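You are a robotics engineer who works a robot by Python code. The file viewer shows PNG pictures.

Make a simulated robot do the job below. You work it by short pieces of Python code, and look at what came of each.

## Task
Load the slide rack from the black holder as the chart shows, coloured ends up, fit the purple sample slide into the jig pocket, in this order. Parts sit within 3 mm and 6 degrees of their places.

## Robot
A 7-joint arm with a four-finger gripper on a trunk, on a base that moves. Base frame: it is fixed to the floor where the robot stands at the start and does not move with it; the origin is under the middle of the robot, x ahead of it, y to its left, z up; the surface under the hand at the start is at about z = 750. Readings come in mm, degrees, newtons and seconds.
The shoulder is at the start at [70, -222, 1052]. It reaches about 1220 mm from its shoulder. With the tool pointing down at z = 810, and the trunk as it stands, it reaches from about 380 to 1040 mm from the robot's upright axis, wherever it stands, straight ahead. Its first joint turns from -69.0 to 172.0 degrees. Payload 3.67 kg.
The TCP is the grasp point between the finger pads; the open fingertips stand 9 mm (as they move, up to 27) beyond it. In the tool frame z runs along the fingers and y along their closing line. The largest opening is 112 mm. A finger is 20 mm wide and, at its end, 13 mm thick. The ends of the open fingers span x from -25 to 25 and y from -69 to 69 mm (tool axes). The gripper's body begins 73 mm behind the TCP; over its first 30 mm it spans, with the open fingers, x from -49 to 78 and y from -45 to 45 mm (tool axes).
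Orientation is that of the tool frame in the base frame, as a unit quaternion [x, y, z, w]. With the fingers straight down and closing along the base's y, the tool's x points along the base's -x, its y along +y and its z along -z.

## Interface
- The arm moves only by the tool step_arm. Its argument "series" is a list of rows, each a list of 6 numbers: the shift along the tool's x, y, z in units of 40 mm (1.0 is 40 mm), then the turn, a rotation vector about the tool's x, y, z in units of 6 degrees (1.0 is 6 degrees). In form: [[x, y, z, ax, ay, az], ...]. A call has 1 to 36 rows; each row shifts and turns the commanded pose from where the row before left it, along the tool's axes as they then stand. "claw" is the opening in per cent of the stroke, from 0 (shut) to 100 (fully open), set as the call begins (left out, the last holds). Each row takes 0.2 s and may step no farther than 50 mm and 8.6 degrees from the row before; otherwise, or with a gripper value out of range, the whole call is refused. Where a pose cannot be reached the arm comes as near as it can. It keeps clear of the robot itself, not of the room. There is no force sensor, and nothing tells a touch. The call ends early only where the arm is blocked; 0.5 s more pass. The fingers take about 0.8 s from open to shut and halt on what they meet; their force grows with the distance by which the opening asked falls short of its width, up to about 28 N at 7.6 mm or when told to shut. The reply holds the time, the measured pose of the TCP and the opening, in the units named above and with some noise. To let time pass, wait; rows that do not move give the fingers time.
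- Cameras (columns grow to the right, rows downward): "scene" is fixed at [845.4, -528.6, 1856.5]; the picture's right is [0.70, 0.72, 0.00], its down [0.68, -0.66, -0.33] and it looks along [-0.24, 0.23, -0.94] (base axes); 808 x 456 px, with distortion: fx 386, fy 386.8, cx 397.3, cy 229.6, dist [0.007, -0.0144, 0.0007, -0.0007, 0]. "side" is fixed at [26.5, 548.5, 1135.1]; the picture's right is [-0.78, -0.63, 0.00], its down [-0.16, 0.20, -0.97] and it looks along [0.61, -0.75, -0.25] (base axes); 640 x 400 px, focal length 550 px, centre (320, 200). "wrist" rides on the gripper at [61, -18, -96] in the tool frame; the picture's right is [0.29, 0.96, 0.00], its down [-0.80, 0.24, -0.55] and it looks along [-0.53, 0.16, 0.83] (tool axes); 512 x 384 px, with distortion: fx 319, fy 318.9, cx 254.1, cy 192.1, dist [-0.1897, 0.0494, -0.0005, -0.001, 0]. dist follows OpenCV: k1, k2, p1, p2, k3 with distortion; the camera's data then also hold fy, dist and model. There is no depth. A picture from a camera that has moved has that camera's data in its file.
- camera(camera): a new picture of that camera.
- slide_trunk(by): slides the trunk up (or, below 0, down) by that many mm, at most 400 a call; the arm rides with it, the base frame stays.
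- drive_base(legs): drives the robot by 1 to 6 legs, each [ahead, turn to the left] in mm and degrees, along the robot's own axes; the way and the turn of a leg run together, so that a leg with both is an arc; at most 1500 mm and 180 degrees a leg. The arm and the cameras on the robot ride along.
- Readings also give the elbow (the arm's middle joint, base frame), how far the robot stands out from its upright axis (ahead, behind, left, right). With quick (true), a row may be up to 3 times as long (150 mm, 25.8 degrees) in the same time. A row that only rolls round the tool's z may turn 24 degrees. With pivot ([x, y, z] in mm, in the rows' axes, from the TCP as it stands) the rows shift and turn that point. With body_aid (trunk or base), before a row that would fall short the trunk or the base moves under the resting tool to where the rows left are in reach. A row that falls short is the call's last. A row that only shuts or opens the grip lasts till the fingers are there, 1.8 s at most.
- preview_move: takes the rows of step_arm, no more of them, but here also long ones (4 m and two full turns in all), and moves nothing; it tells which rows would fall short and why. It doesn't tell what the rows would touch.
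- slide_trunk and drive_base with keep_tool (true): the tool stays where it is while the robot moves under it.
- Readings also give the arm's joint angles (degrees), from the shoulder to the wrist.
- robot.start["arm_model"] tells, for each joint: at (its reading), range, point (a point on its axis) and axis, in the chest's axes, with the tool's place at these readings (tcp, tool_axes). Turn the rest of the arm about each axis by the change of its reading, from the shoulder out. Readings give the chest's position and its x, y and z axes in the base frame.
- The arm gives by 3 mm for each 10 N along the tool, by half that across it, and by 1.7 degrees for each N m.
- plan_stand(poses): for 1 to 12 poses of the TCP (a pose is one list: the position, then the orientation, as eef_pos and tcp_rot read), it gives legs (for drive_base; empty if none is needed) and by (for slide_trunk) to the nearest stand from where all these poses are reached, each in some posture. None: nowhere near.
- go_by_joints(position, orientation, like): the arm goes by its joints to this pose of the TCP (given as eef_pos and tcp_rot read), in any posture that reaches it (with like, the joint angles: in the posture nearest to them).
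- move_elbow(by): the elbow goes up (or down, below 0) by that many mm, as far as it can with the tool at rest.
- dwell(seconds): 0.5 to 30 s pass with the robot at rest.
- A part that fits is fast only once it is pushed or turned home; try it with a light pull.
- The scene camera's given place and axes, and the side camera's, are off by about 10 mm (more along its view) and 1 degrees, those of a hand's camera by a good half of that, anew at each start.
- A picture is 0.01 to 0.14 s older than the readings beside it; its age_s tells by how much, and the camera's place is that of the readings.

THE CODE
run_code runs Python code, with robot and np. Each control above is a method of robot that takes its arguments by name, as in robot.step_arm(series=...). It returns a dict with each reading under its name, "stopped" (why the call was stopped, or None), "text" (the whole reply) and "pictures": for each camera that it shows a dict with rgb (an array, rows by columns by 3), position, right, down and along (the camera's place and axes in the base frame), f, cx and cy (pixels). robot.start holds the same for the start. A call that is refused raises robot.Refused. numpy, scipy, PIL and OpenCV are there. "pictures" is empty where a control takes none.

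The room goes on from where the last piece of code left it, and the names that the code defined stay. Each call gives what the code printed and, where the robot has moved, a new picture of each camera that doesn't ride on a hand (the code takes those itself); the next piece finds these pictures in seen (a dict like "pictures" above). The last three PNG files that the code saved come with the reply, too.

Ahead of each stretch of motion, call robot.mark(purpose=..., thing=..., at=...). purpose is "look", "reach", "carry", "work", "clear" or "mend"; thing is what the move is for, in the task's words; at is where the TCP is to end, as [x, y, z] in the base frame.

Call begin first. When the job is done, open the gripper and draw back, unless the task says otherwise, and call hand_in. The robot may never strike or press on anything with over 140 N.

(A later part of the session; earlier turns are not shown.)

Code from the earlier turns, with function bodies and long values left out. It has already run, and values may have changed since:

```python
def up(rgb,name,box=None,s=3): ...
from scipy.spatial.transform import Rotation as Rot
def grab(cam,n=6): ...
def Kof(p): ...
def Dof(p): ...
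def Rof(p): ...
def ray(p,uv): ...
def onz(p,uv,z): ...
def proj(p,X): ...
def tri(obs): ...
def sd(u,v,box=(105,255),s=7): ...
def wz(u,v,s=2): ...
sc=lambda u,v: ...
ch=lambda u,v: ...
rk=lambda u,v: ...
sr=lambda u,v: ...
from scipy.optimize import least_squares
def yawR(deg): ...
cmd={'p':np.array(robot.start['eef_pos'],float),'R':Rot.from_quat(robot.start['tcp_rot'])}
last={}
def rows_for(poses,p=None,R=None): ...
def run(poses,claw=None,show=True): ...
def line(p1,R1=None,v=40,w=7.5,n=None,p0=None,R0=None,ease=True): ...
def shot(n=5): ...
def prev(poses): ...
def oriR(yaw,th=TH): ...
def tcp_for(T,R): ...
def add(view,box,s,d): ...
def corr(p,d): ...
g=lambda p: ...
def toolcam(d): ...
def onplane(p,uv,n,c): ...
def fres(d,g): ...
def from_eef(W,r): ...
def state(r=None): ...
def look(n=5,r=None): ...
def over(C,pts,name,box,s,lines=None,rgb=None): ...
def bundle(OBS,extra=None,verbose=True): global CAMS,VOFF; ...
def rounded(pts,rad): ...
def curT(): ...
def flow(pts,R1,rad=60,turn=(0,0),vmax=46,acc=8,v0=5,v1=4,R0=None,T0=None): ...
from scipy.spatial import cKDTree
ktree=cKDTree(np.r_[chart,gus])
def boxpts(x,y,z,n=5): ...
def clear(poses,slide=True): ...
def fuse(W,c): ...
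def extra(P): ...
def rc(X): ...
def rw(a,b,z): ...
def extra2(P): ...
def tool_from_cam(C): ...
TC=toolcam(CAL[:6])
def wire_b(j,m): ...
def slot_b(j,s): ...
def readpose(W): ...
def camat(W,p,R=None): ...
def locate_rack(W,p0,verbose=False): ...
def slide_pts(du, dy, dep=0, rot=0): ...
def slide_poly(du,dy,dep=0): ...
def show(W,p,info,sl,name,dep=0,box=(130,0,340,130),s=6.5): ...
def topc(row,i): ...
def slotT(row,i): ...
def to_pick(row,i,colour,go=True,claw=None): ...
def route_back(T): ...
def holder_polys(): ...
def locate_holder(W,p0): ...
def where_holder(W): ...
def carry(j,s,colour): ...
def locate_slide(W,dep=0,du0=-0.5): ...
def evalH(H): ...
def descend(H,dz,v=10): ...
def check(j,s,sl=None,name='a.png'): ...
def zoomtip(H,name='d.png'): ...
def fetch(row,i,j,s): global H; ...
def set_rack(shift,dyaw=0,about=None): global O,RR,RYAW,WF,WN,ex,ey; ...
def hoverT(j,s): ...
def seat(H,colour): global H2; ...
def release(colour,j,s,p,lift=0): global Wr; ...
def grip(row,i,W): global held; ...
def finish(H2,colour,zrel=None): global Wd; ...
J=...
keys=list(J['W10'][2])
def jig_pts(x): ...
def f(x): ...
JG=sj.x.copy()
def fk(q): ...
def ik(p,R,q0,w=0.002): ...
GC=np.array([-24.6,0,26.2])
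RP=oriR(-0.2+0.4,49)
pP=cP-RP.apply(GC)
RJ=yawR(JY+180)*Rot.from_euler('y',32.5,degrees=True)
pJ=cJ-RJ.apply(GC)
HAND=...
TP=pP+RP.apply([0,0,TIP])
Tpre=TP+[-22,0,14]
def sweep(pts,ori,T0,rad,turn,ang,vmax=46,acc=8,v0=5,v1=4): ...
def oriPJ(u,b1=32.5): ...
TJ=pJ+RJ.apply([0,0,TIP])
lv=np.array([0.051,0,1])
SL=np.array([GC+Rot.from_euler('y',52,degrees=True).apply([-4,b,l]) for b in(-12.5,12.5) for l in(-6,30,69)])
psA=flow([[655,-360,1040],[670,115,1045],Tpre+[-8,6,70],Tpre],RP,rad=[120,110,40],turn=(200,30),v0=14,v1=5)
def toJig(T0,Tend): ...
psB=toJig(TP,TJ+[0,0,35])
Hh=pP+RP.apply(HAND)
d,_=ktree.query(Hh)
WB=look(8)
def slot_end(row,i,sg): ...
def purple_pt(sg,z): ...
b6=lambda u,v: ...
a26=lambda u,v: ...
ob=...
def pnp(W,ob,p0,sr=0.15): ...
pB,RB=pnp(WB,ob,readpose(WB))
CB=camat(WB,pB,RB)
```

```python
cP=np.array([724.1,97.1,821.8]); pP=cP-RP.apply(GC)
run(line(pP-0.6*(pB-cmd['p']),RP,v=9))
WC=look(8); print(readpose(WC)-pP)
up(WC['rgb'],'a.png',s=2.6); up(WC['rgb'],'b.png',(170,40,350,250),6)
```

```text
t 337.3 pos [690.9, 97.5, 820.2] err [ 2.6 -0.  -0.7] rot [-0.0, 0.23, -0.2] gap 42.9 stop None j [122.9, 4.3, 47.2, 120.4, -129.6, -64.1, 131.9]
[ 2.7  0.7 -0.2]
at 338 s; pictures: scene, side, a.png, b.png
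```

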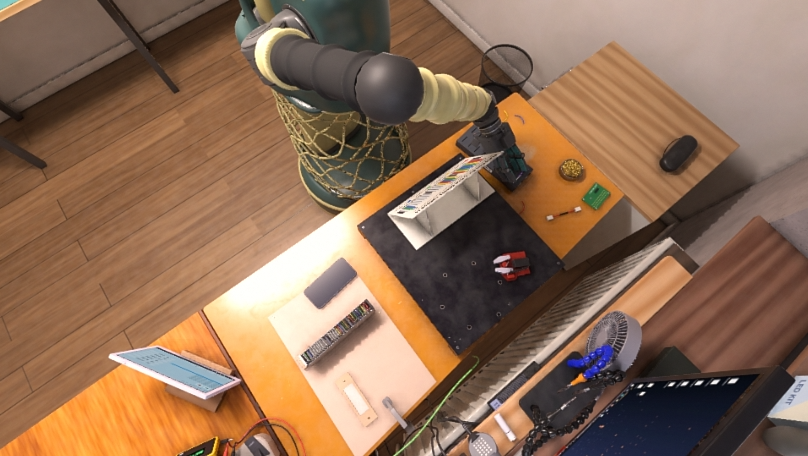

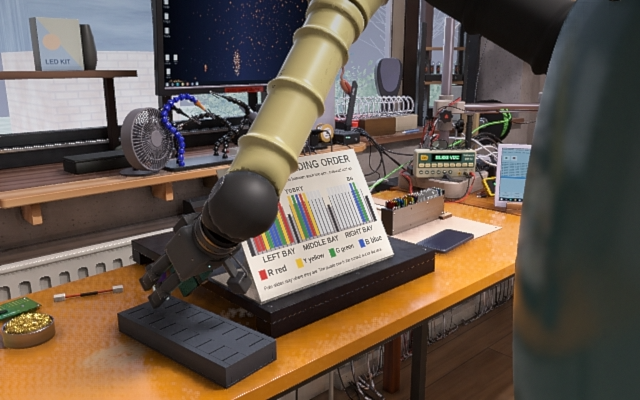

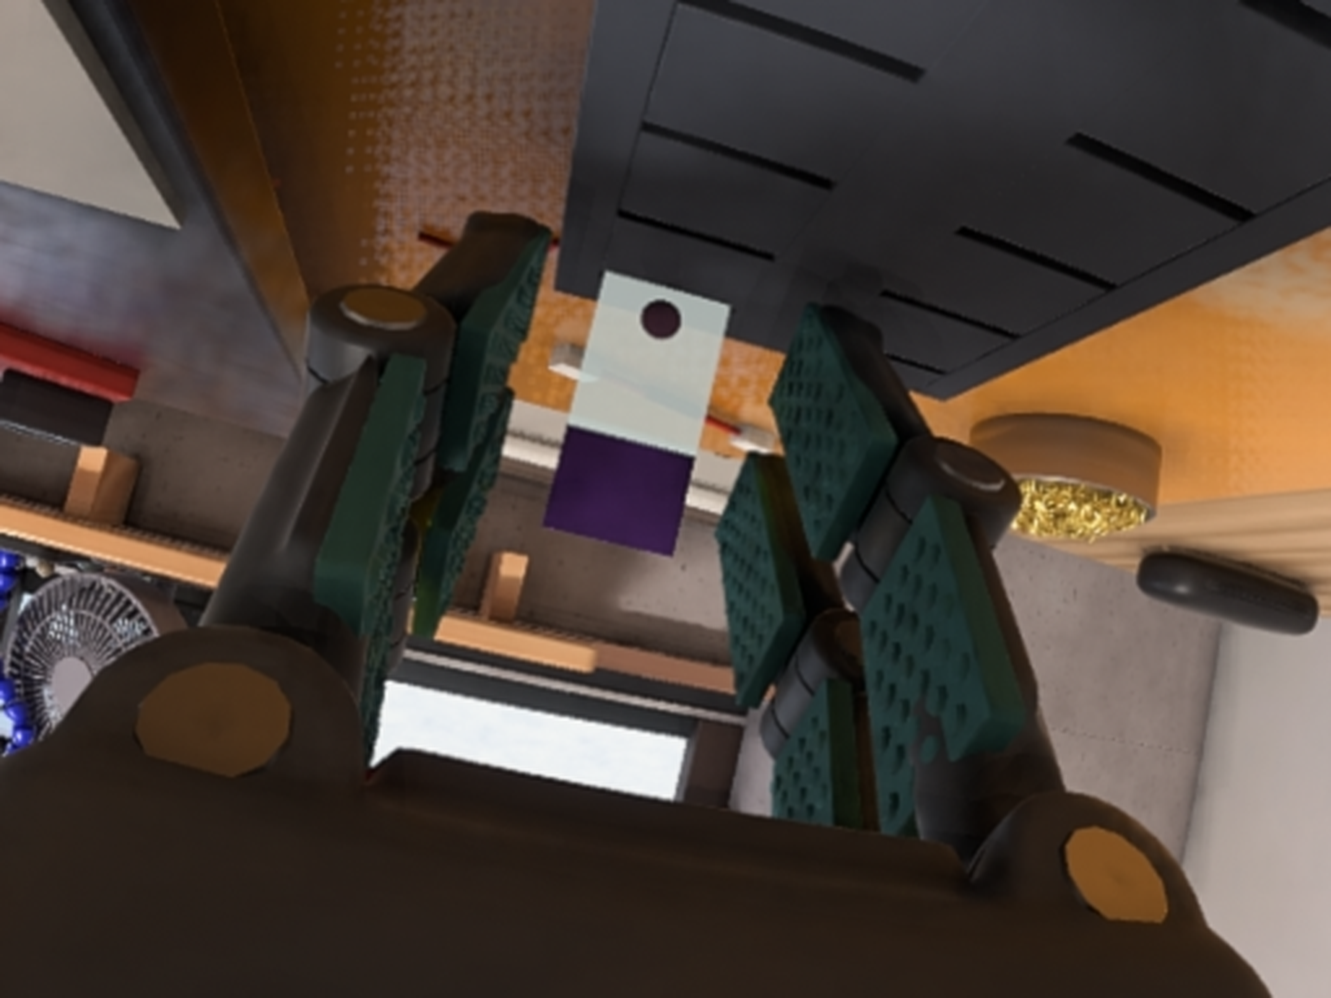

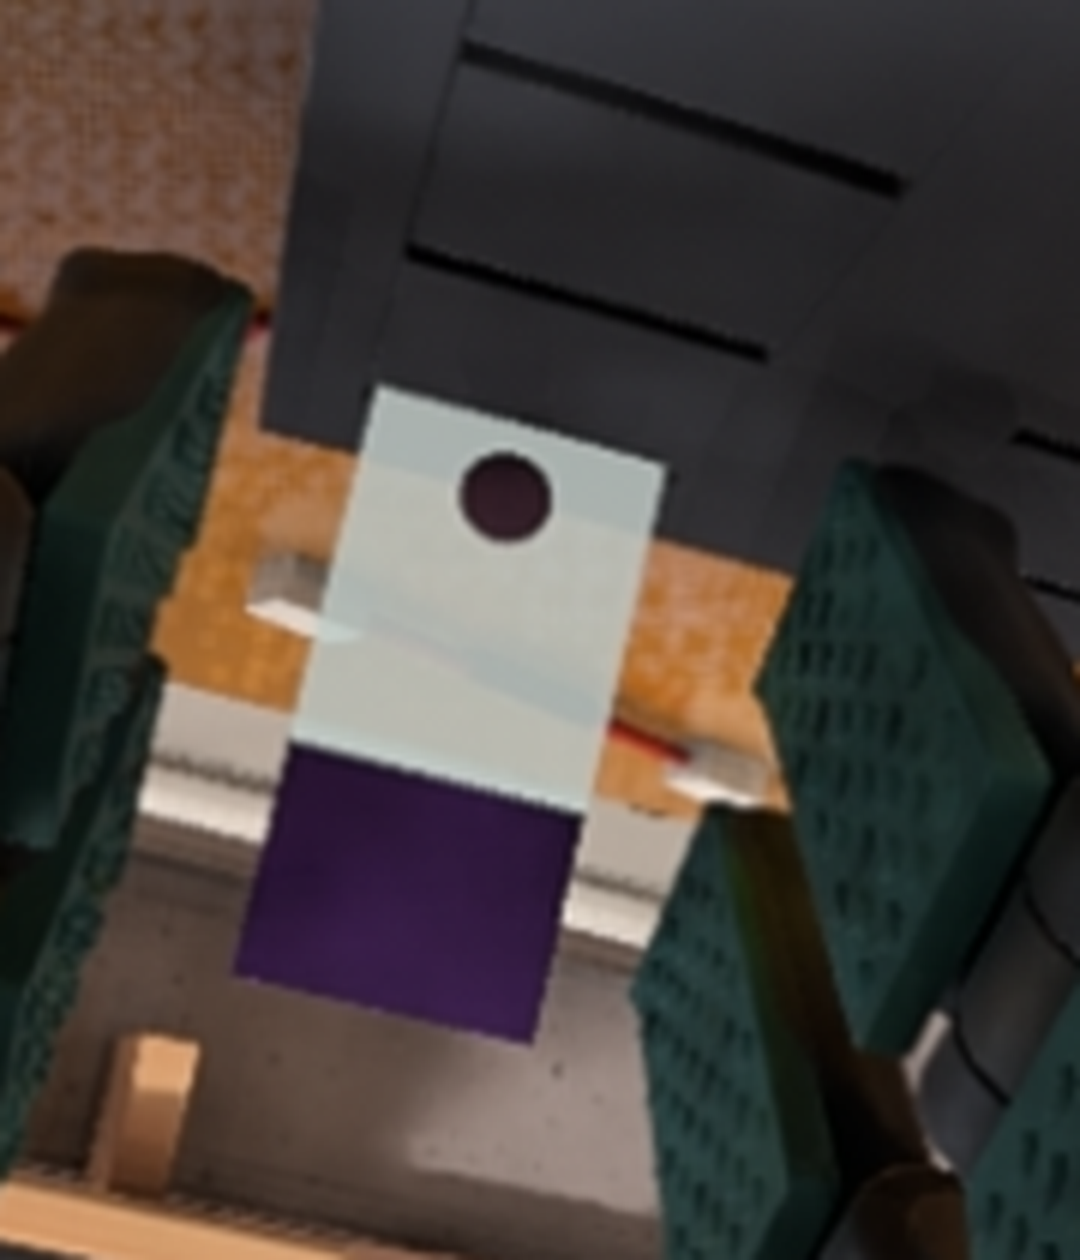

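```python
b6=lambda u,v: sd(u,v,(170,40),6)
ob=[(slot_end('R',5,1),a26(921,75)),(slot_end('R',6,-1),b6(464,51)),(slot_end('R',6,1),b6(901,189)),(slot_end('R',7,-1),b6(408,251)),(slot_end('R',7,1),b6(766,355)),
(slot_end('L',5,-1),a26(1073,139)),(slot_end('L',5,1),a26(1251,215)),(slot_end('L',6,-1),a26(960,231)),(slot_end('L',6,1),a26(1113,288)),(slot_end('L',7,-1),a26(882,293)),(slot_end('L',7,1),a26(1016,336)),
(purple_pt(-1,778.2),b6(378,384)),(purple_pt(1,778.2),b6(667,466)),(purple_pt(-1,827.6),b6(234,973)),(purple_pt(1,827.6),b6(533,1047))]
pC,RC=pnp(WC,ob,readpose(WC)); print('true-goal',pC-pP,'corner',pC+RC.apply(GC),'lowest corner',pC+RC.apply([24.8,0,26.2]))
```

```text
d [-2.65, -1.49, -1.12, -0.03, -0.32, 0.11] res [[-0.0, 0.7], [0.0, -0.3], [0.6, -0.3], [-0.2, -0.6], [0.8, -0.1], [-0.3, -0.4], [-1.0, 1.7], [-0.3, -0.9], [0.1, -0.1], [0.0, -0.9], [0.4, 0.1], [-0.1, 0.6], [0.2, 0.6], [-0.7, 0.7], [0.3, 0.4]]
true-goal [ 0.  -0.8 -1.3] corner [724.1  96.2 820.7] lowest corner [691.9  96.2 783.2]
at 338 s; pictures: none, as the robot has not moved
```

```python
a=cmd['p']+[0,0.6,0.5]
r=run([(a,RP),(a,RP)],claw=17)
WD=look(8); print(WD['gap'],readpose(WD)-pP)
up(WD['rgb'],'a.png',s=2.6); up(WD['rgb'],'b.png',(170,40,350,250),6)
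```

```text
t 338.9 pos [689.5, 98.7, 821.7] err [1.2 0.6 0.3] rot [-0.06, 0.07, -0.35] gap 25.3 stop None j [123.0, 4.3, 47.3, 120.5, -129.6, -64.2, 131.9]
25.3 [1.3 1.4 0.5]
at 339 s; pictures: scene, side, a.png, b.png
```

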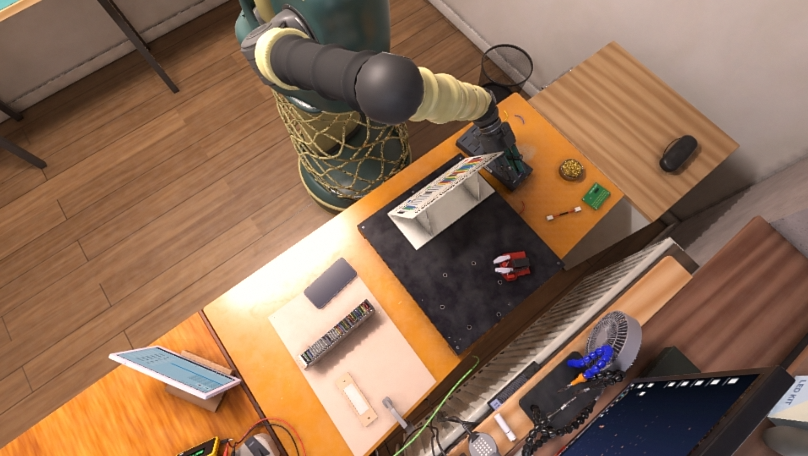

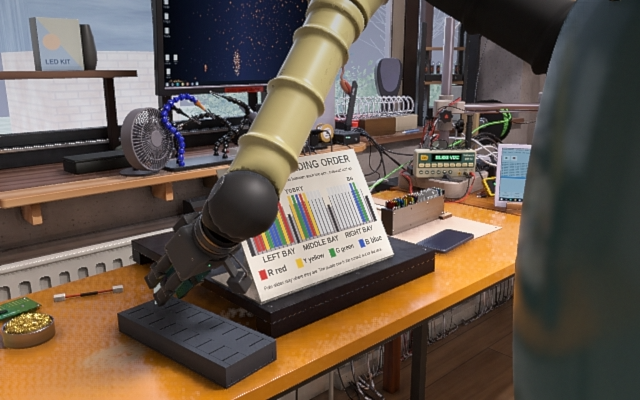

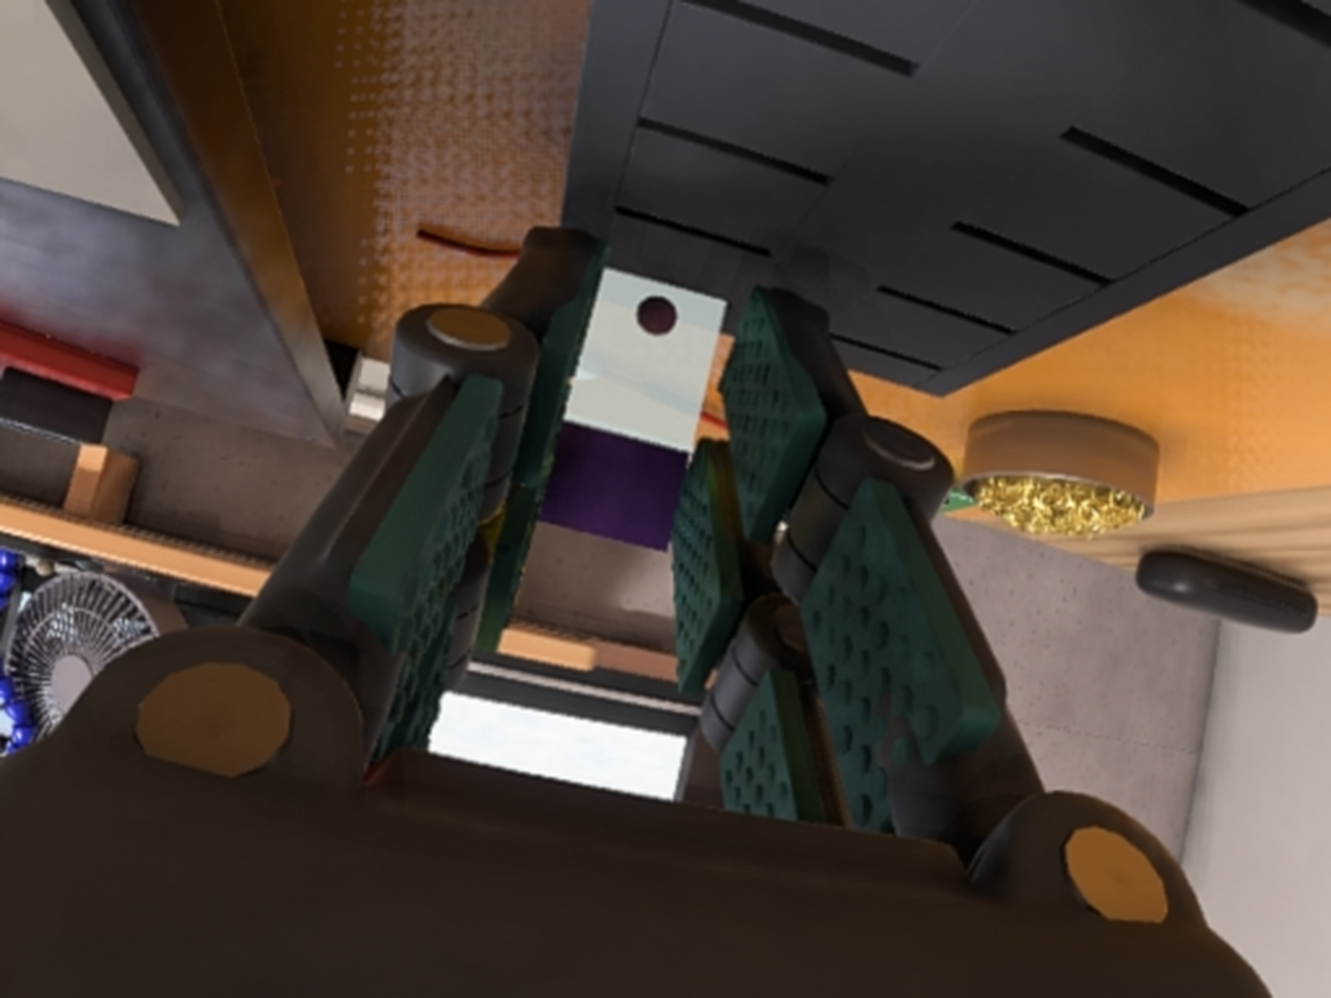

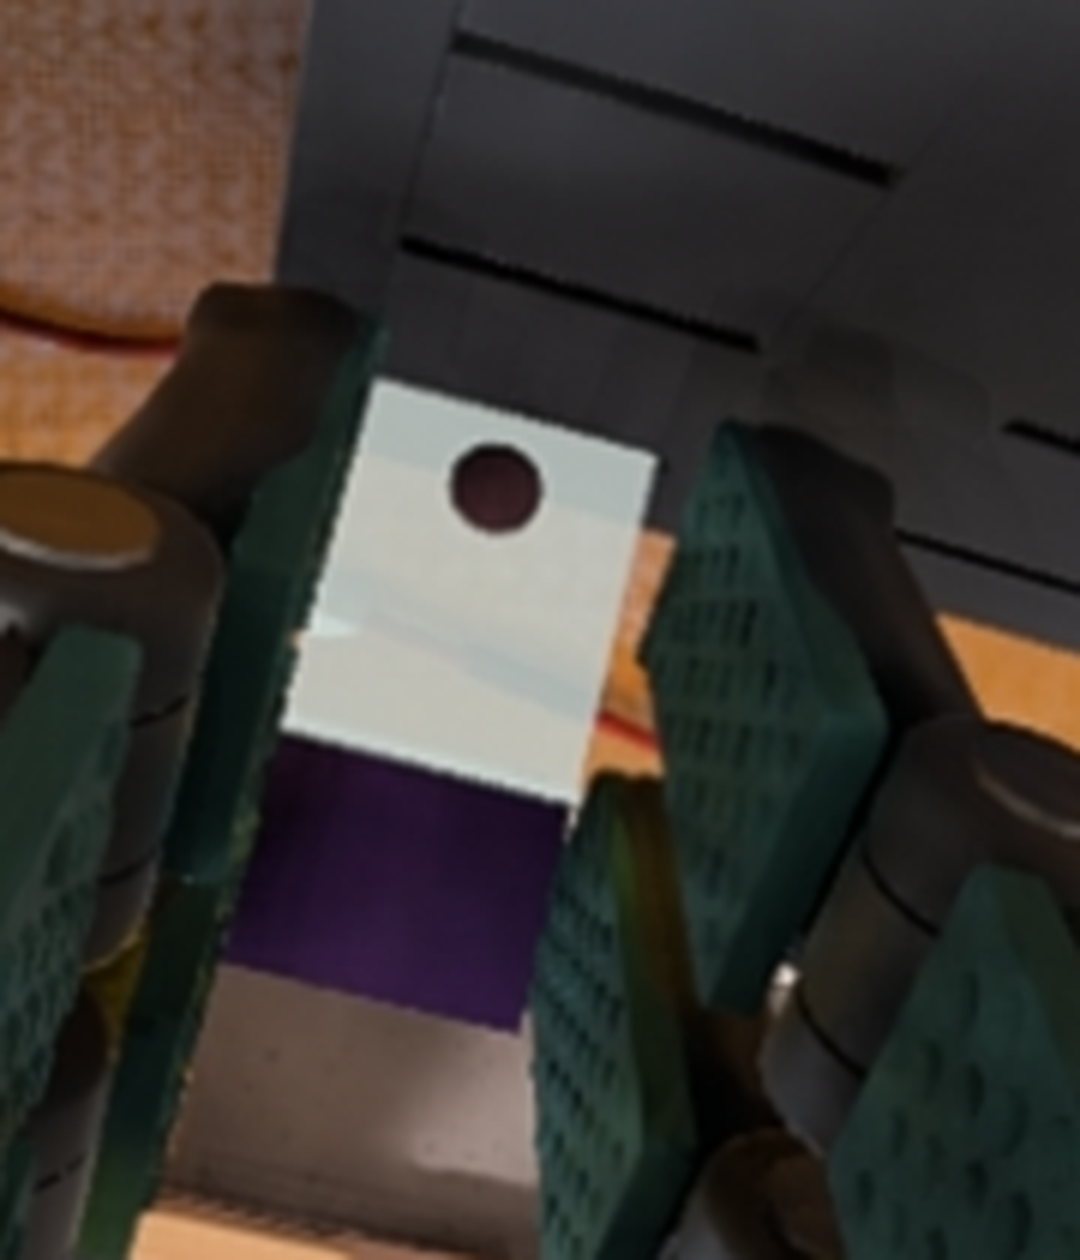

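```python
ob=[(slot_end('R',5,1),a26(914,69)),(slot_end('R',6,-1),b6(455,42)),(slot_end('R',6,1),b6(892,179)),(slot_end('R',7,-1),b6(401,243)),(slot_end('R',7,1),b6(757,346)),
(slot_end('L',5,-1),a26(1066,133)),(slot_end('L',5,1),a26(1244,210)),(slot_end('L',6,-1),a26(954,226)),(slot_end('L',6,1),a26(1107,283)),(slot_end('L',7,-1),a26(877,289)),(slot_end('L',7,1),a26(1013,331)),
(purple_pt(1,778.2),b6(658,457)),(purple_pt(1,827.6),b6(520,1036))]
pD,RD=pnp(WD,ob,0.5*(readpose(WD)+pC+[0,0.6,0.5])); print('corner',pD+RD.apply(GC))
SP=np.array([purple_pt(sg,z) for z,sg in((827.6,1),(827.6,-1),(752.7,-1),(752.7,1))])   # upper face
SPt=RD.inv().apply(SP-pD); print(SPt)
robot.mark(purpose='carry',thing='purple sample slide to the jig pocket',at=pJ.round(1).tolist())
run(line(cmd['p']+np.array([0.03,0,1])*60,RP,v=12))
WE=look(8); print(WE['gap'])
over(dict(TC,rgb=WE['rgb']),SPt,'b.png',(170,30,350,240),6)
```

```text
d [-0.81, -0.73, -0.67, -0.01, -0.09, 0.13] res [[0.1, 0.7], [-0.3, -0.3], [0.1, -0.3], [-0.6, -0.4], [0.6, 0.2], [-0.2, -0.5], [-0.9, 1.1], [-0.0, -0.8], [0.4, -0.1], [0.2, -0.7], [-0.2, 0.6], [0.2, 1.2], [1.3, 1.2]]
corner [723.9  96.9 821. ]
[[-26.5  12.8  18.3]
 [-26.5 -12.2  18.3]
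 [ 32.5 -12.3  64.6]
 [ 32.5  12.7  64.6]]
t 341.2 pos [691.1, 98.4, 881.1] err [ 1.   0.3 -0.3] rot [-0.01, 0.07, -0.46] gap 25.3 stop None j [128.5, 6.2, 49.7, 121.1, -123.5, -62.3, 127.2]
25.3
at 342 s; pictures: scene, side, b.png
```

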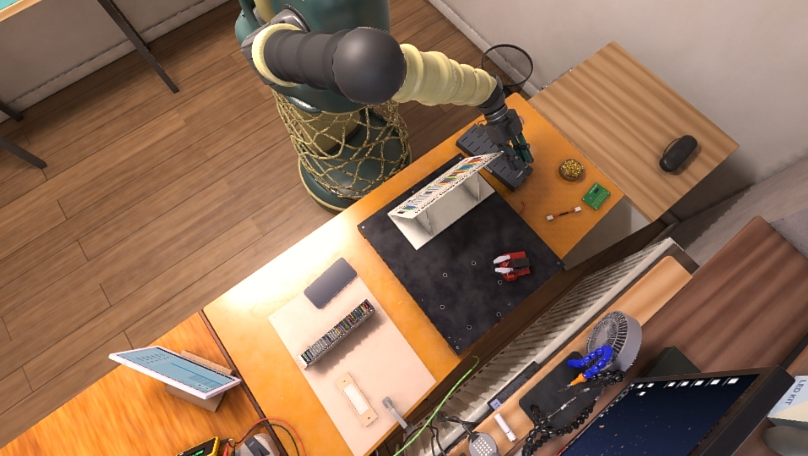

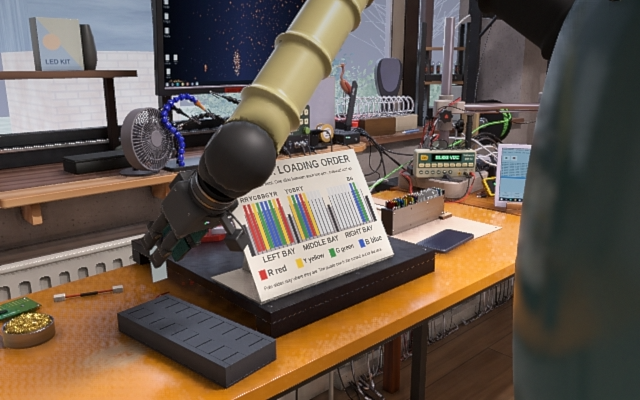

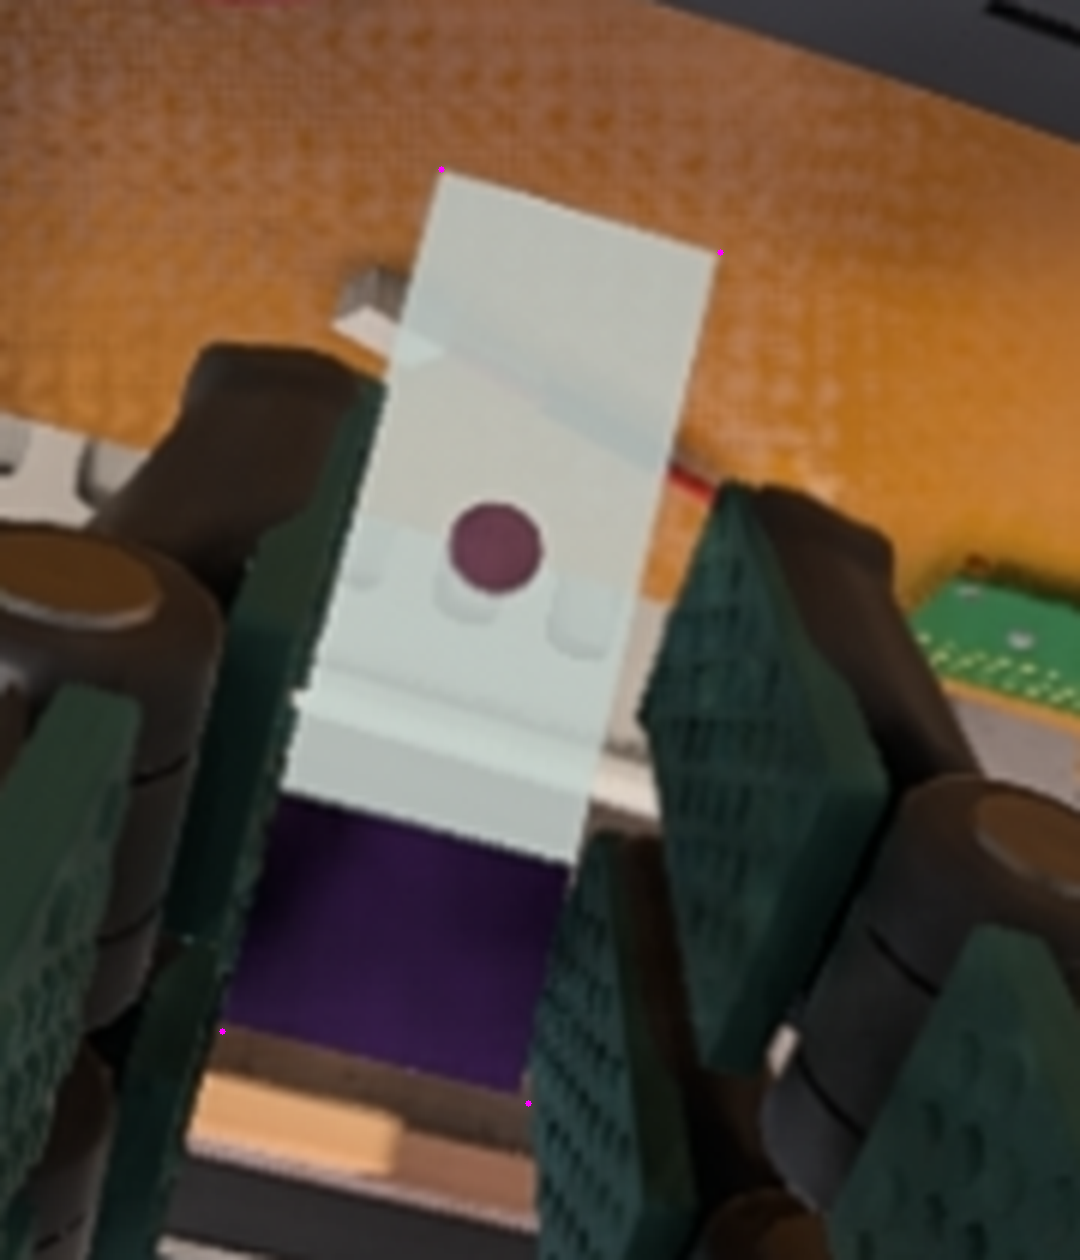

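```python
T0=curT(); Tend=TJ+[0,0,30]
psB=sweep([T0+lv*110,[790,30,1060],[830,-330,1020],Tend+[0,0,85],Tend],oriPJ,T0,[60,90,150,55],(50,35),195,v0=10,v1=4)
txt=robot.preview_move(series=rows_for(psB+[(pJ,RJ)]))['text']; print(len(psB),clear(psB),txt)
rackpts=cKDTree(np.array([rw(a,b,z) for a in(-17,0,15) for b in np.arange(-210,13,5) for z in(790,810,829)]))
print('rack clearance',min(rackpts.query(p+R.apply(HAND))[0].min() for p,R in psB+[(pJ,RJ)]))
if 'every row is in reach' in txt:
    run(psB)
    WF_=look(8); print(WF_['gap'],readpose(WF_)-cmd['p'],last['elbow'])
    up(WF_['rgb'],'a.png',s=2.6); over(dict(TC,rgb=WF_['rgb']),SPt,'b.png',(170,10,350,240),6)
```

```text
32 24.449144001955755 every row is in reach
rack clearance 26.82481496070995
t 348.5 pos [795.4, -669.5, 823.9] err [0.8 0.1 2.7] rot [-0.16, 0.04, -0.27] gap 25.3 stop None j [134.1, 71.8, 29.5, 92.7, -94.1, -42.4, -150.7]
25.3 [ 0.3 -0.3  1.1] [222.5, -709.5, 1148.8]
at 349 s; pictures: scene, side, a.png, b.png
```

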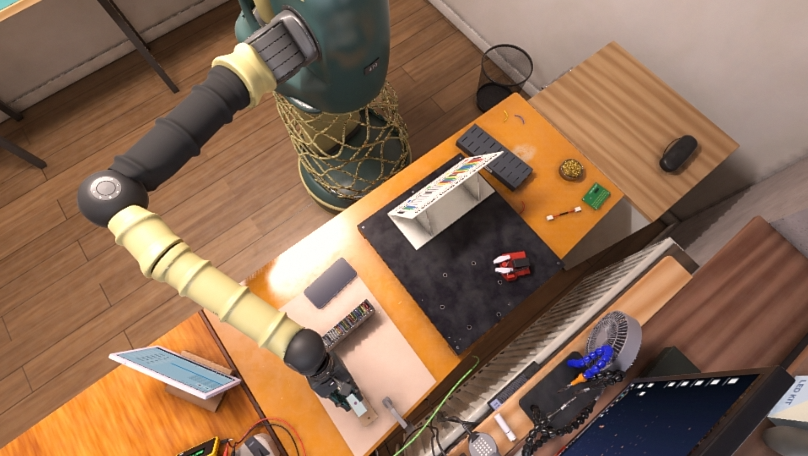

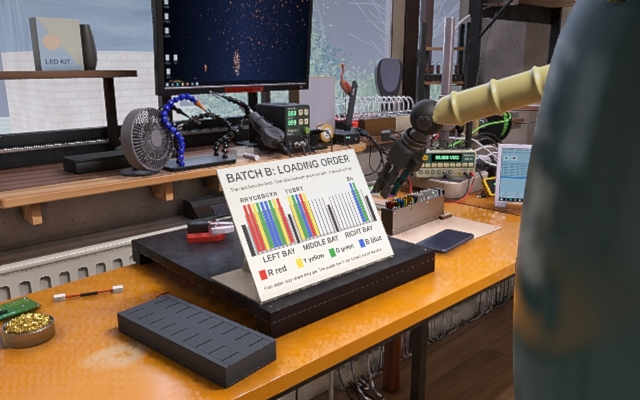

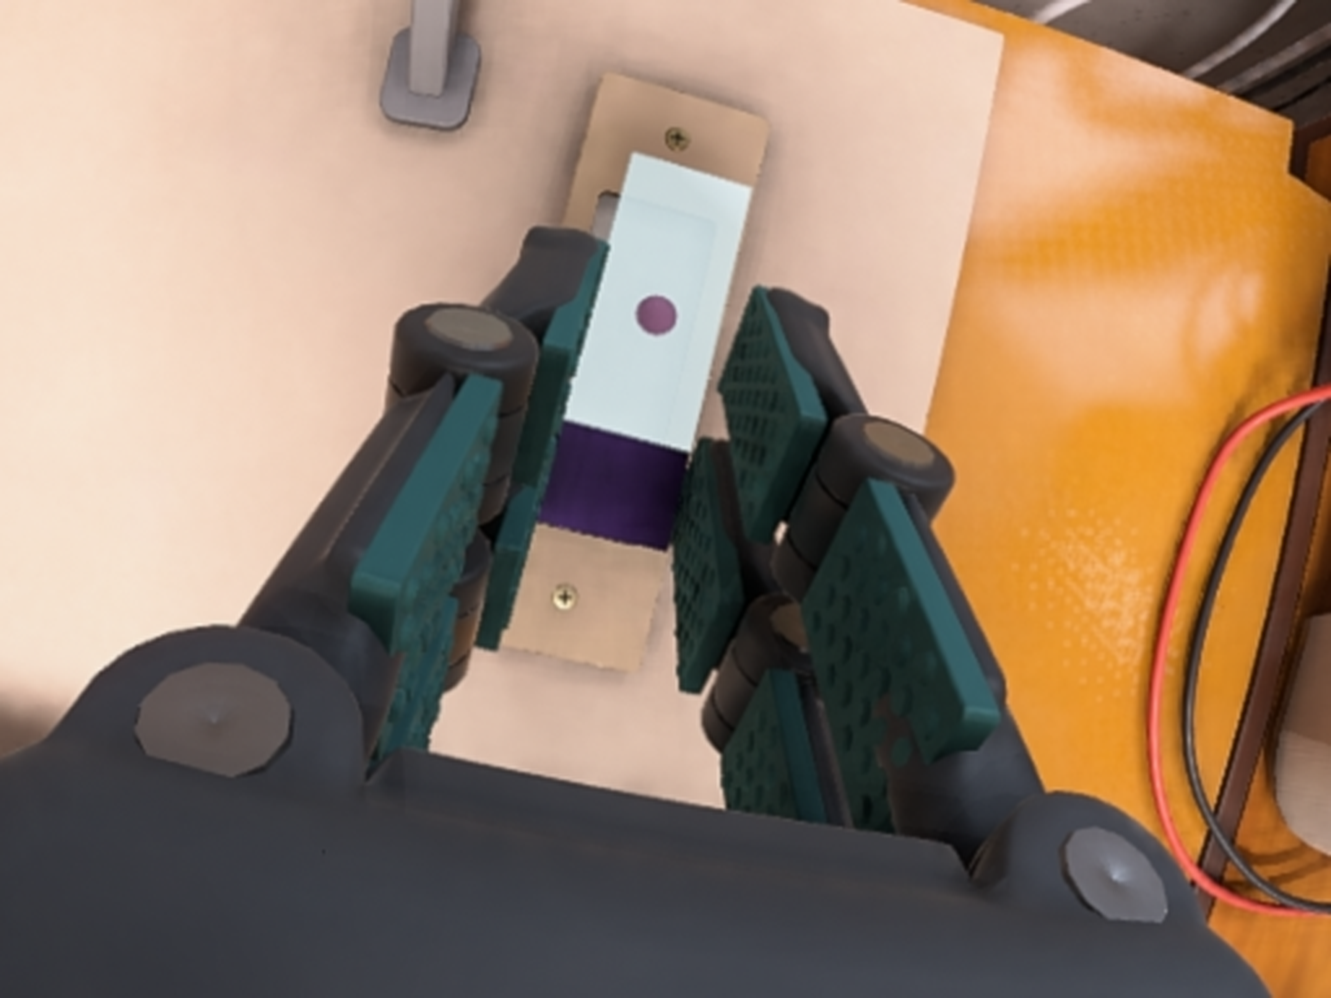

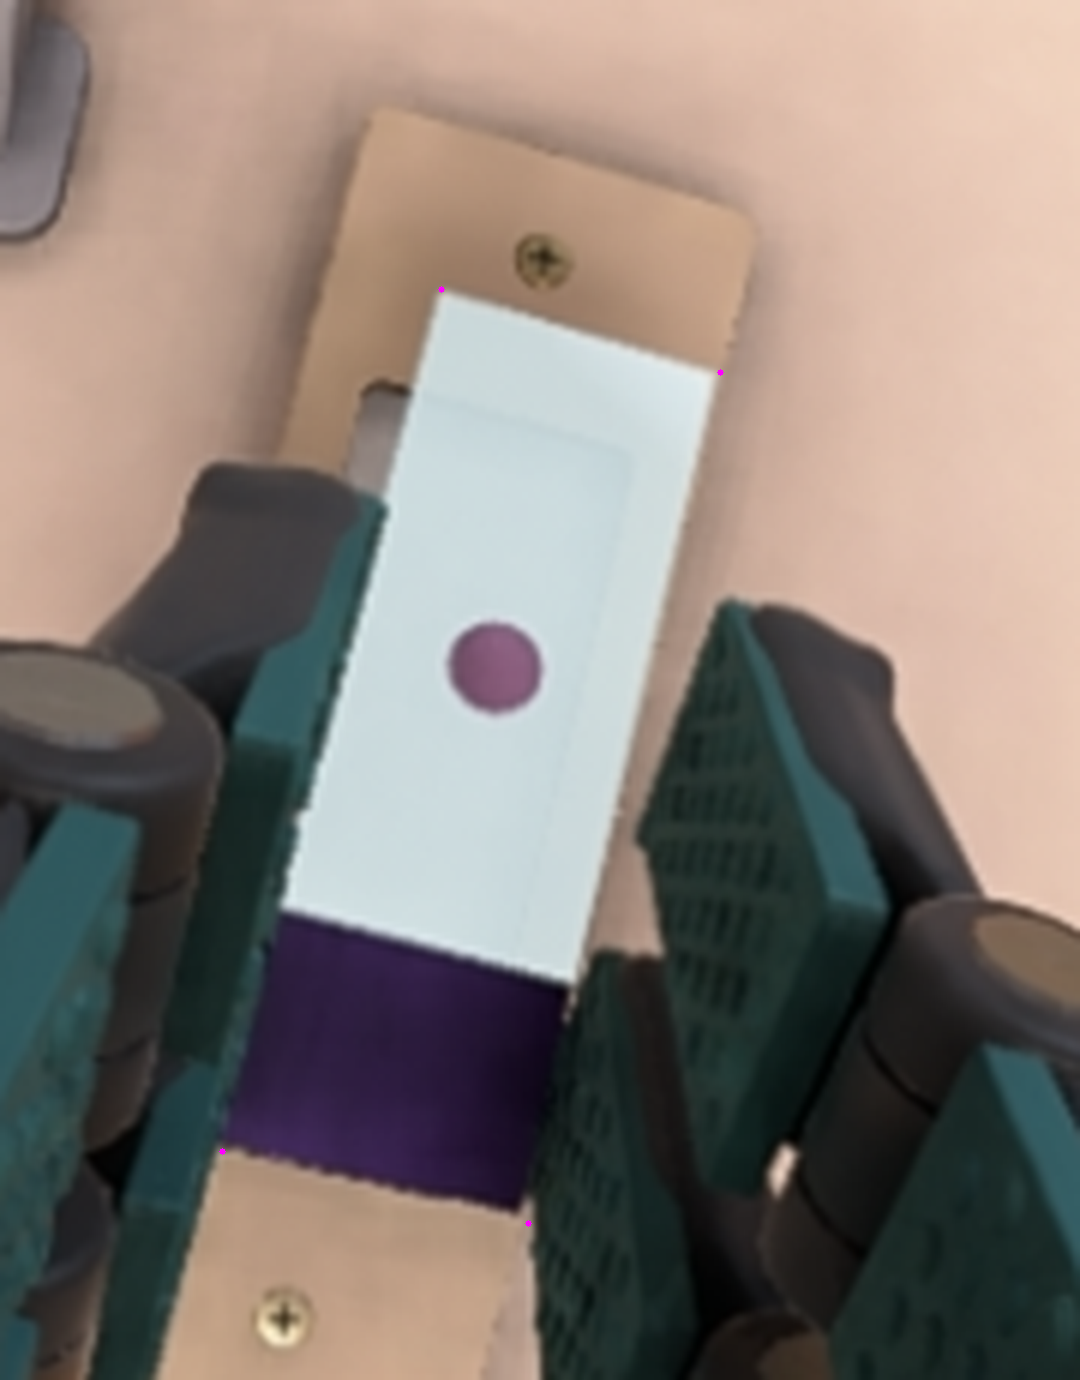

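```python
def jig_pts(x):
    cx,cy,z,yaw,L,Wd_,dep,PL,PW,th,sl=x
    loc=dict(NR=(-L/2,-Wd_/2,0),NL=(-L/2,Wd_/2,0),FL=(L/2,Wd_/2,0),FR=(L/2,-Wd_/2,0),tNR=(-PL/2,-PW/2,0),tNL=(-PL/2,PW/2,0),tFL=(PL/2,PW/2,0),tFR=(PL/2,-PW/2,0),bNR=(-PL/2,-PW/2,-th),bNL=(-PL/2,PW/2,-th),fFR=(L/2,-Wd_/2,-dep),s1=(-sl,0,0.5),s2=(sl,0,0.5))
    R=Rot.from_euler('z',yaw,degrees=True); return {k:R.apply(v)+[cx,cy,z] for k,v in loc.items()}
b6=lambda u,v: sd(u,v,(170,10),6)
JV=[(WF_,0.6*readpose(WF_)+0.4*cmd['p'],dict(s2=b6(543,260),s1=b6(283,1318),FL=b6(364,381),FR=b6(636,452),tFL=b6(372,105),tFR=b6(758,216),tNR=a26(640,672)))]
def fitjig():
    def f(x):
        P=jig_pts(x[:11]); res=[(proj(dict(CAMS[v],position=CAMS[v]['position']+x[11:14]),[P[k] for k in keys]).ravel()-np.array([sd(*d[k],box,s) for k in keys]).ravel())/0.4 for v,(box,s,d) in J.items()]
        res.append(x[11:14]/0.6)
        for i,(W,p0,d) in enumerate(JV):
            y=x[14+6*i:20+6*i]; C=camat(W,p0+y[:3],Rot.from_rotvec(np.radians(y[3:]))*W['Rtool'])
            res+=[(proj(C,[P[k] for k in d])-np.array(list(d.values()))).ravel()/0.3,y[:3]/0.8,y[3:]/0.15]
        return np.concatenate(res)
    s=least_squares(f,np.r_[JG,np.zeros(3+6*len(JV))],loss='soft_l1'); x=s.x; Cv=np.linalg.inv(s.jac.T@s.jac); k=14+6*(len(JV)-1)
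    print('jig',x[:11].round(2).tolist(),'view d',x[k:k+6].round(2).tolist(),'sigma height',round(float(np.sqrt(Cv[2,2]+Cv[k+2,k+2]-2*Cv[2,k+2])),2))
    W,p0,d=JV[-1]; p=p0+x[k:k+3]; R=Rot.from_rotvec(np.radians(x[k+3:k+6]))*W['Rtool']
    P=jig_pts(x[:11]); print('res',dict(zip(d,(proj(camat(W,p,R),[P[q] for q in d])-np.array(list(d.values()))).round(1).tolist())))
    return x[:11],p,R
JG2,pF,RF=fitjig()
n_t=np.cross(SPt[3]-SPt[0],[0,1,0]); n_t/=np.linalg.norm(n_t)
ST=onplane(TC,[b6(521,1215),b6(224,1144),b6(442,290),b6(719,373)],n_t,n_t@SPt[0]); print('slide in tool',ST,np.linalg.norm(ST[0]-ST[3]),np.linalg.norm(ST[0]-ST[1]),np.linalg.norm(ST[2]-ST[3]))
def jc(X,G_): return Rot.from_euler('z',-G_[3],degrees=True).apply(np.atleast_2d(X)-G_[:3])
print('slide in jig axes\n',jc(pF+RF.apply(ST),JG2),'\nfinger corner',jc(pF+RF.apply(GC),JG2),'true-cmd',pF-cmd['p'])
```

```text
jig [819.21, -672.22, 755.39, -7.7, 77.27, 28.15, 2.65, 134.46, 41.0, 5.12, 54.56] view d [0.11, -1.26, -0.21, 0.02, -0.03, -0.1] sigma height 0.82
res {'s2': [-0.5, 1.3], 's1': [0.2, 1.2], 'FL': [0.4, -0.6], 'FR': [0.2, 0.2], 'tFL': [0.2, -0.5], 'tFR': [-0.3, 0.0], 'tNR': [-0.3, -0.4]}
slide in tool [[-26.1  12.1  18.6]
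 [-26.1 -12.2  18.6]
 [ 32.4 -12.2  64.5]
 [ 32.5  12.6  64.5]] 74.38284077851661 24.324594138602105 24.8123772131599
slide in jig axes
 [[-36.4 -14.1  36.5]
 [-36.2  10.2  36.5]
 [ 37.8   9.5  29.1]
 [ 37.6 -15.3  29.1]] 
finger corner [[-31.   -2.   30.9]] true-cmd [ 0.3 -1.4  0.4]
at 349 s; pictures: none, as the robot has not moved
```

```python
CF=camat(WF_,pF,RF); d=JV[0][2]
print({k:jc(onz(CF,v,JG2[2]+(0.5 if k[0]=='s' else 0)),JG2)[0,:2].round(1).tolist() for k,v in d.items()})
def aim(p,R,G_,dz,xoff=0.0,gain=1.0):
    S=jc(p+R.apply(ST),G_); c=S.mean(0); v=S[2:].mean(0)-S[:2].mean(0); yaw=np.degrees(np.arctan2(v[1],v[0]))
    print('centre',c.round(2).tolist(),'yaw',round(yaw,2),'glass end underside',round(S[2:,2].mean()-1.1,2),'finger corner',round(jc(p+R.apply(GC),G_)[0,2],2))
    Rz=Rot.from_euler('z',-yaw*gain,degrees=True); cw=p+R.apply(ST.mean(0))
    shift=Rot.from_euler('z',G_[3],degrees=True).apply([(xoff-c[0])*gain,-c[1]*gain,-dz])
    return cmd['p']+(Rz.apply(p-cw)-(p-cw))+shift,Rz*cmd['R']
a,Ra=aim(pF,RF,JG2,24.0,xoff=0.7,gain=0.85)
run(line(a,Ra,v=9))
WG=look(8); print(readpose(WG)-cmd['p'])
up(WG['rgb'],'b.png',(170,10,350,240),6); up(WG['rgb'],'a.png',(170,150,320,300),6)
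```

```text
{'s2': [55.4, -0.1], 's1': [-53.9, 0.3], 'FL': [38.2, 14.2], 'FR': [38.7, -14.0], 'tFL': [66.9, 20.5], 'tFR': [67.3, -20.7], 'tNR': [-67.4, -20.7]}
centre [0.67, -2.41, 32.81] yaw -0.77 glass end underside 28.03 finger corner 30.9
t 350.9 pos [793.9, -668.7, 797.6] err [-0.9 -0.9  0.4] rot [-0.04, 0.28, -0.06] gap 25.3 stop None j [131.9, 71.4, 28.8, 92.2, -93.7, -39.4, -151.4]
[-1.7 -0.1  1. ]
at 351 s; pictures: scene, side, b.png, a.png
```

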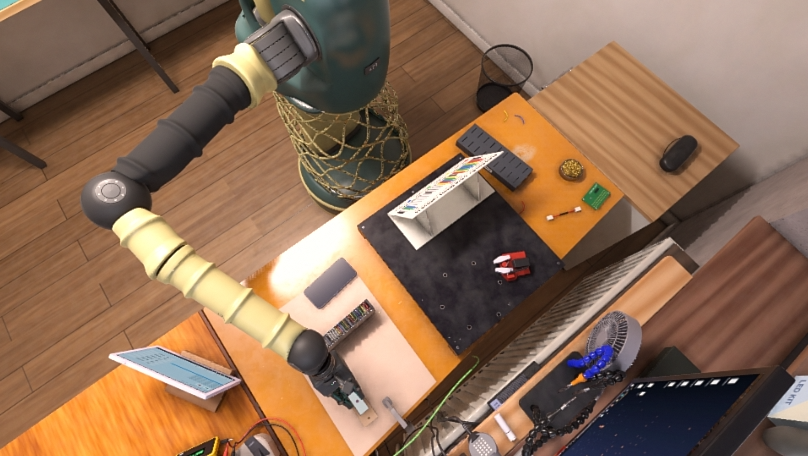

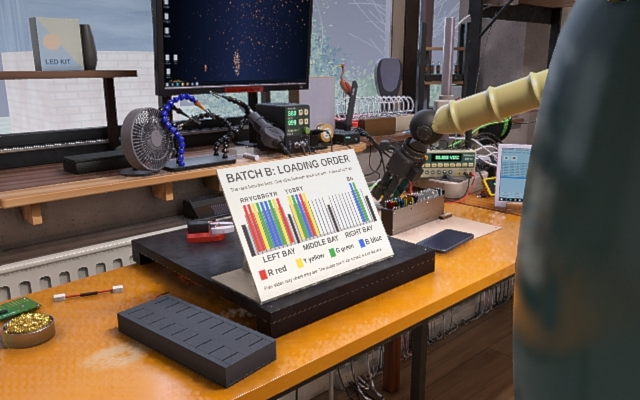

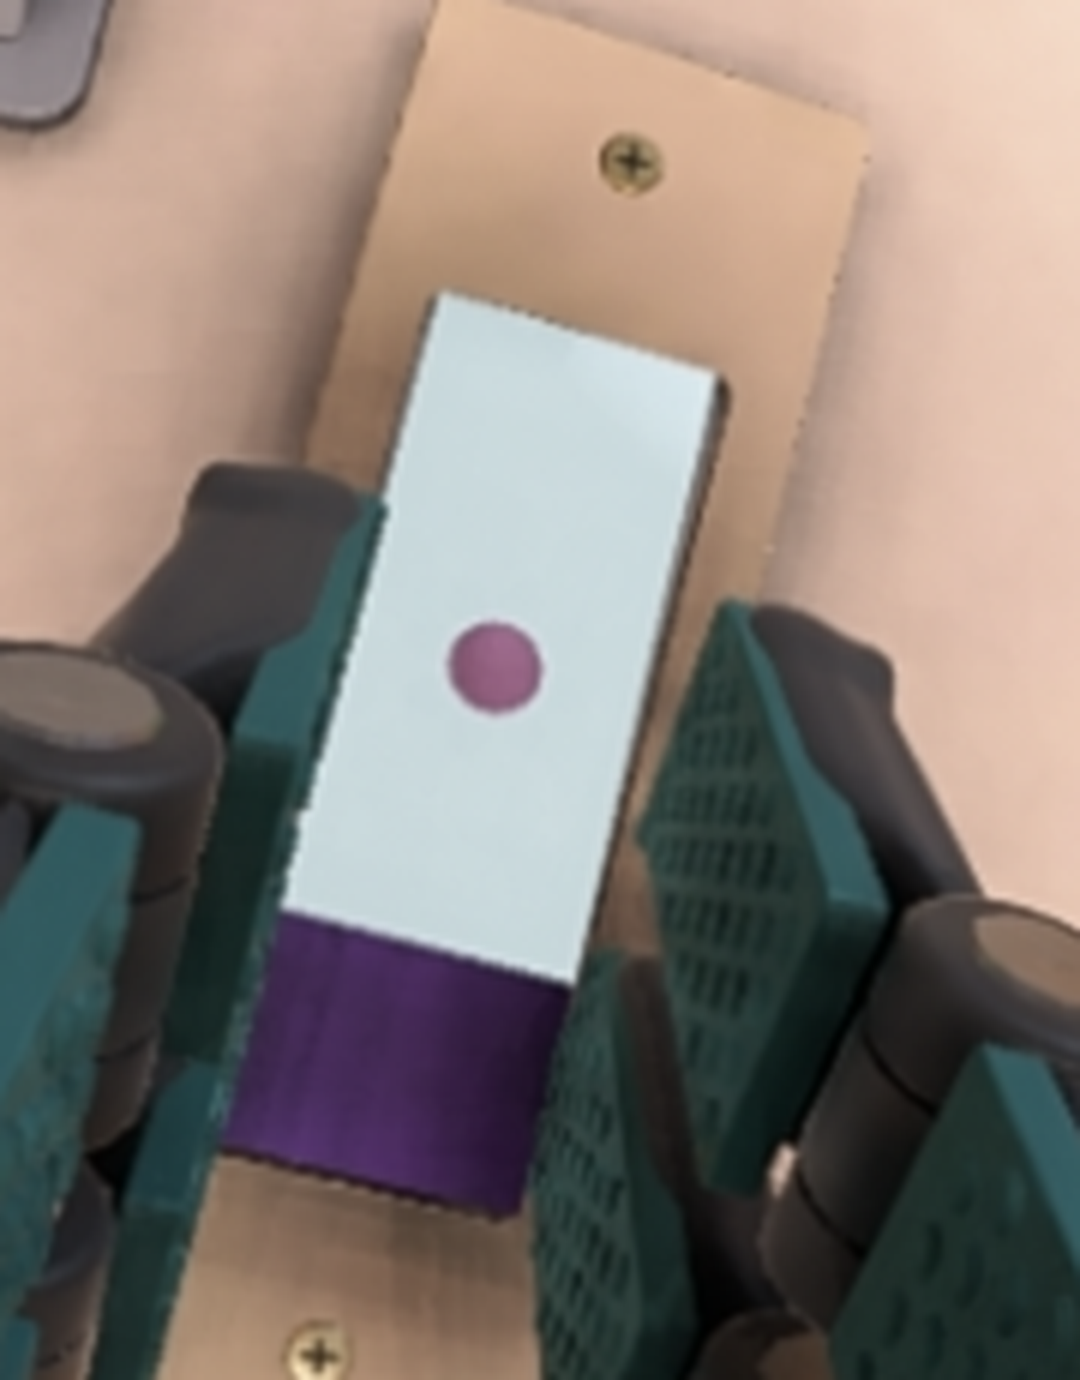

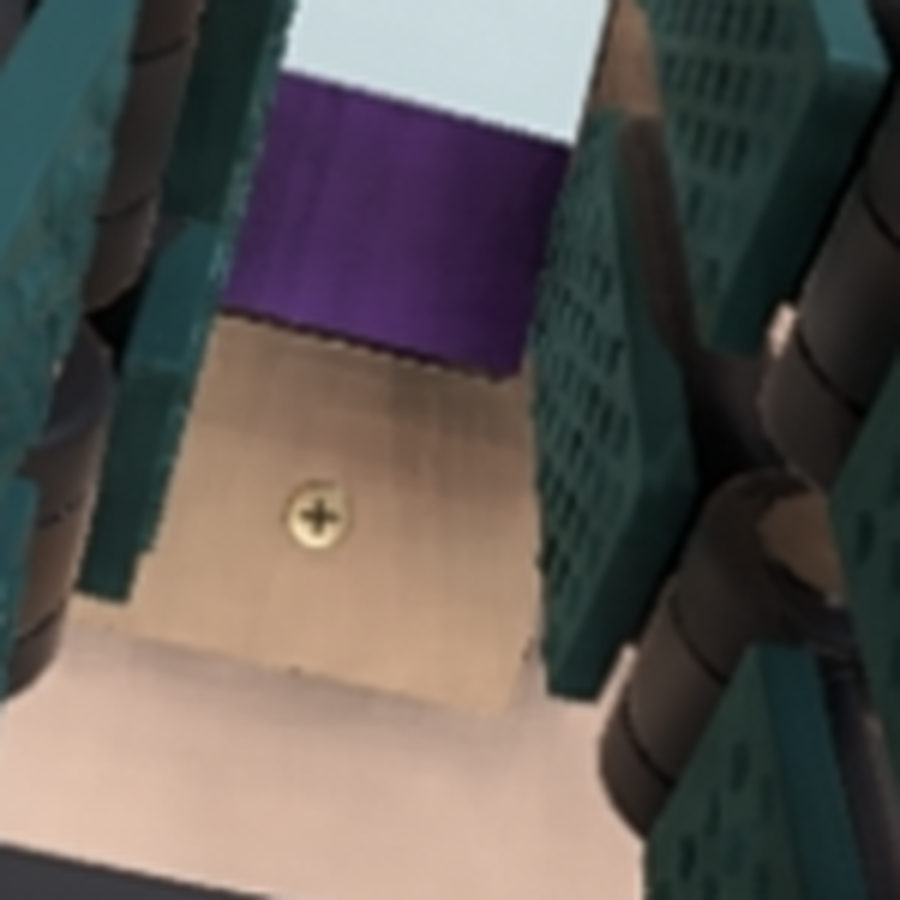

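```python
JV.append((WG,0.6*readpose(WG)+0.4*cmd['p'],dict(s2=b6(631,162),s1=b6(317,1354),FR=b6(734,377),tFR=b6(875,124),tNR=sd(498,722,(170,150),6))))
JG3,pG,RG=fitjig()
CG=camat(WG,pG,RG)
print('near rim',jc(onz(CG,[b6(300,1171),b6(480,1217)],JG3[2]),JG3).round(1).tolist())
print('right rim',jc(onz(CG,[b6(729,405),b6(690,560),b6(640,750),b6(600,900)],JG3[2]),JG3).round(1).tolist())
print('left rim',jc(onz(CG,[b6(428,312),b6(402,410),b6(383,485)],JG3[2]),JG3).round(1).tolist())
print({k:jc(onz(CG,v,JG3[2]+(0.5 if k[0]=='s' else 0)),JG3)[0,:2].round(1).tolist() for k,v in JV[-1][2].items()})
print(jc(pG+RG.apply(ST),JG3),pG-cmd['p'])
_=aim(pG,RG,JG3,0)
up(WG['rgb'],'a.png',(230,45,305,100),16)
```

```text
jig [819.13, -671.77, 755.48, -7.77, 77.3, 28.03, 2.68, 134.64, 41.02, 5.02, 54.41] view d [0.13, -0.36, -0.21, -0.02, -0.01, 0.21] sigma height 0.81
res {'s2': [0.0, 0.9], 's1': [-0.8, 0.4], 'FR': [0.2, 0.0], 'tFR': [-0.2, -0.9], 'tNR': [0.6, -2.2]}
near rim [[-39.2, 5.0, 0.0], [-39.3, -11.1, 0.0]]
right rim [[36.0, -14.1, 0.0], [21.2, -14.2, 0.0], [3.6, -14.2, 0.0], [-10.0, -14.1, 0.0]]
left rim [[35.7, 13.7, 0.0], [26.5, 13.6, 0.0], [19.6, 13.4, 0.0]]
{'s2': [54.9, 0.1], 's1': [-54.1, -0.3], 'FR': [38.6, -13.9], 'tFR': [66.8, -20.7], 'tNR': [-68.5, -20.5]}
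[[-37.4 -12.3  12.4]
 [-37.8  12.   12.4]
 [ 36.2  13.1   4.8]
 [ 36.6 -11.7   4.8]] [-0.9 -0.4  0.4]
centre [-0.62, 0.3, 8.59] yaw 0.65 glass end underside 3.69 finger corner 6.77
at 351 s; pictures: a.png
```

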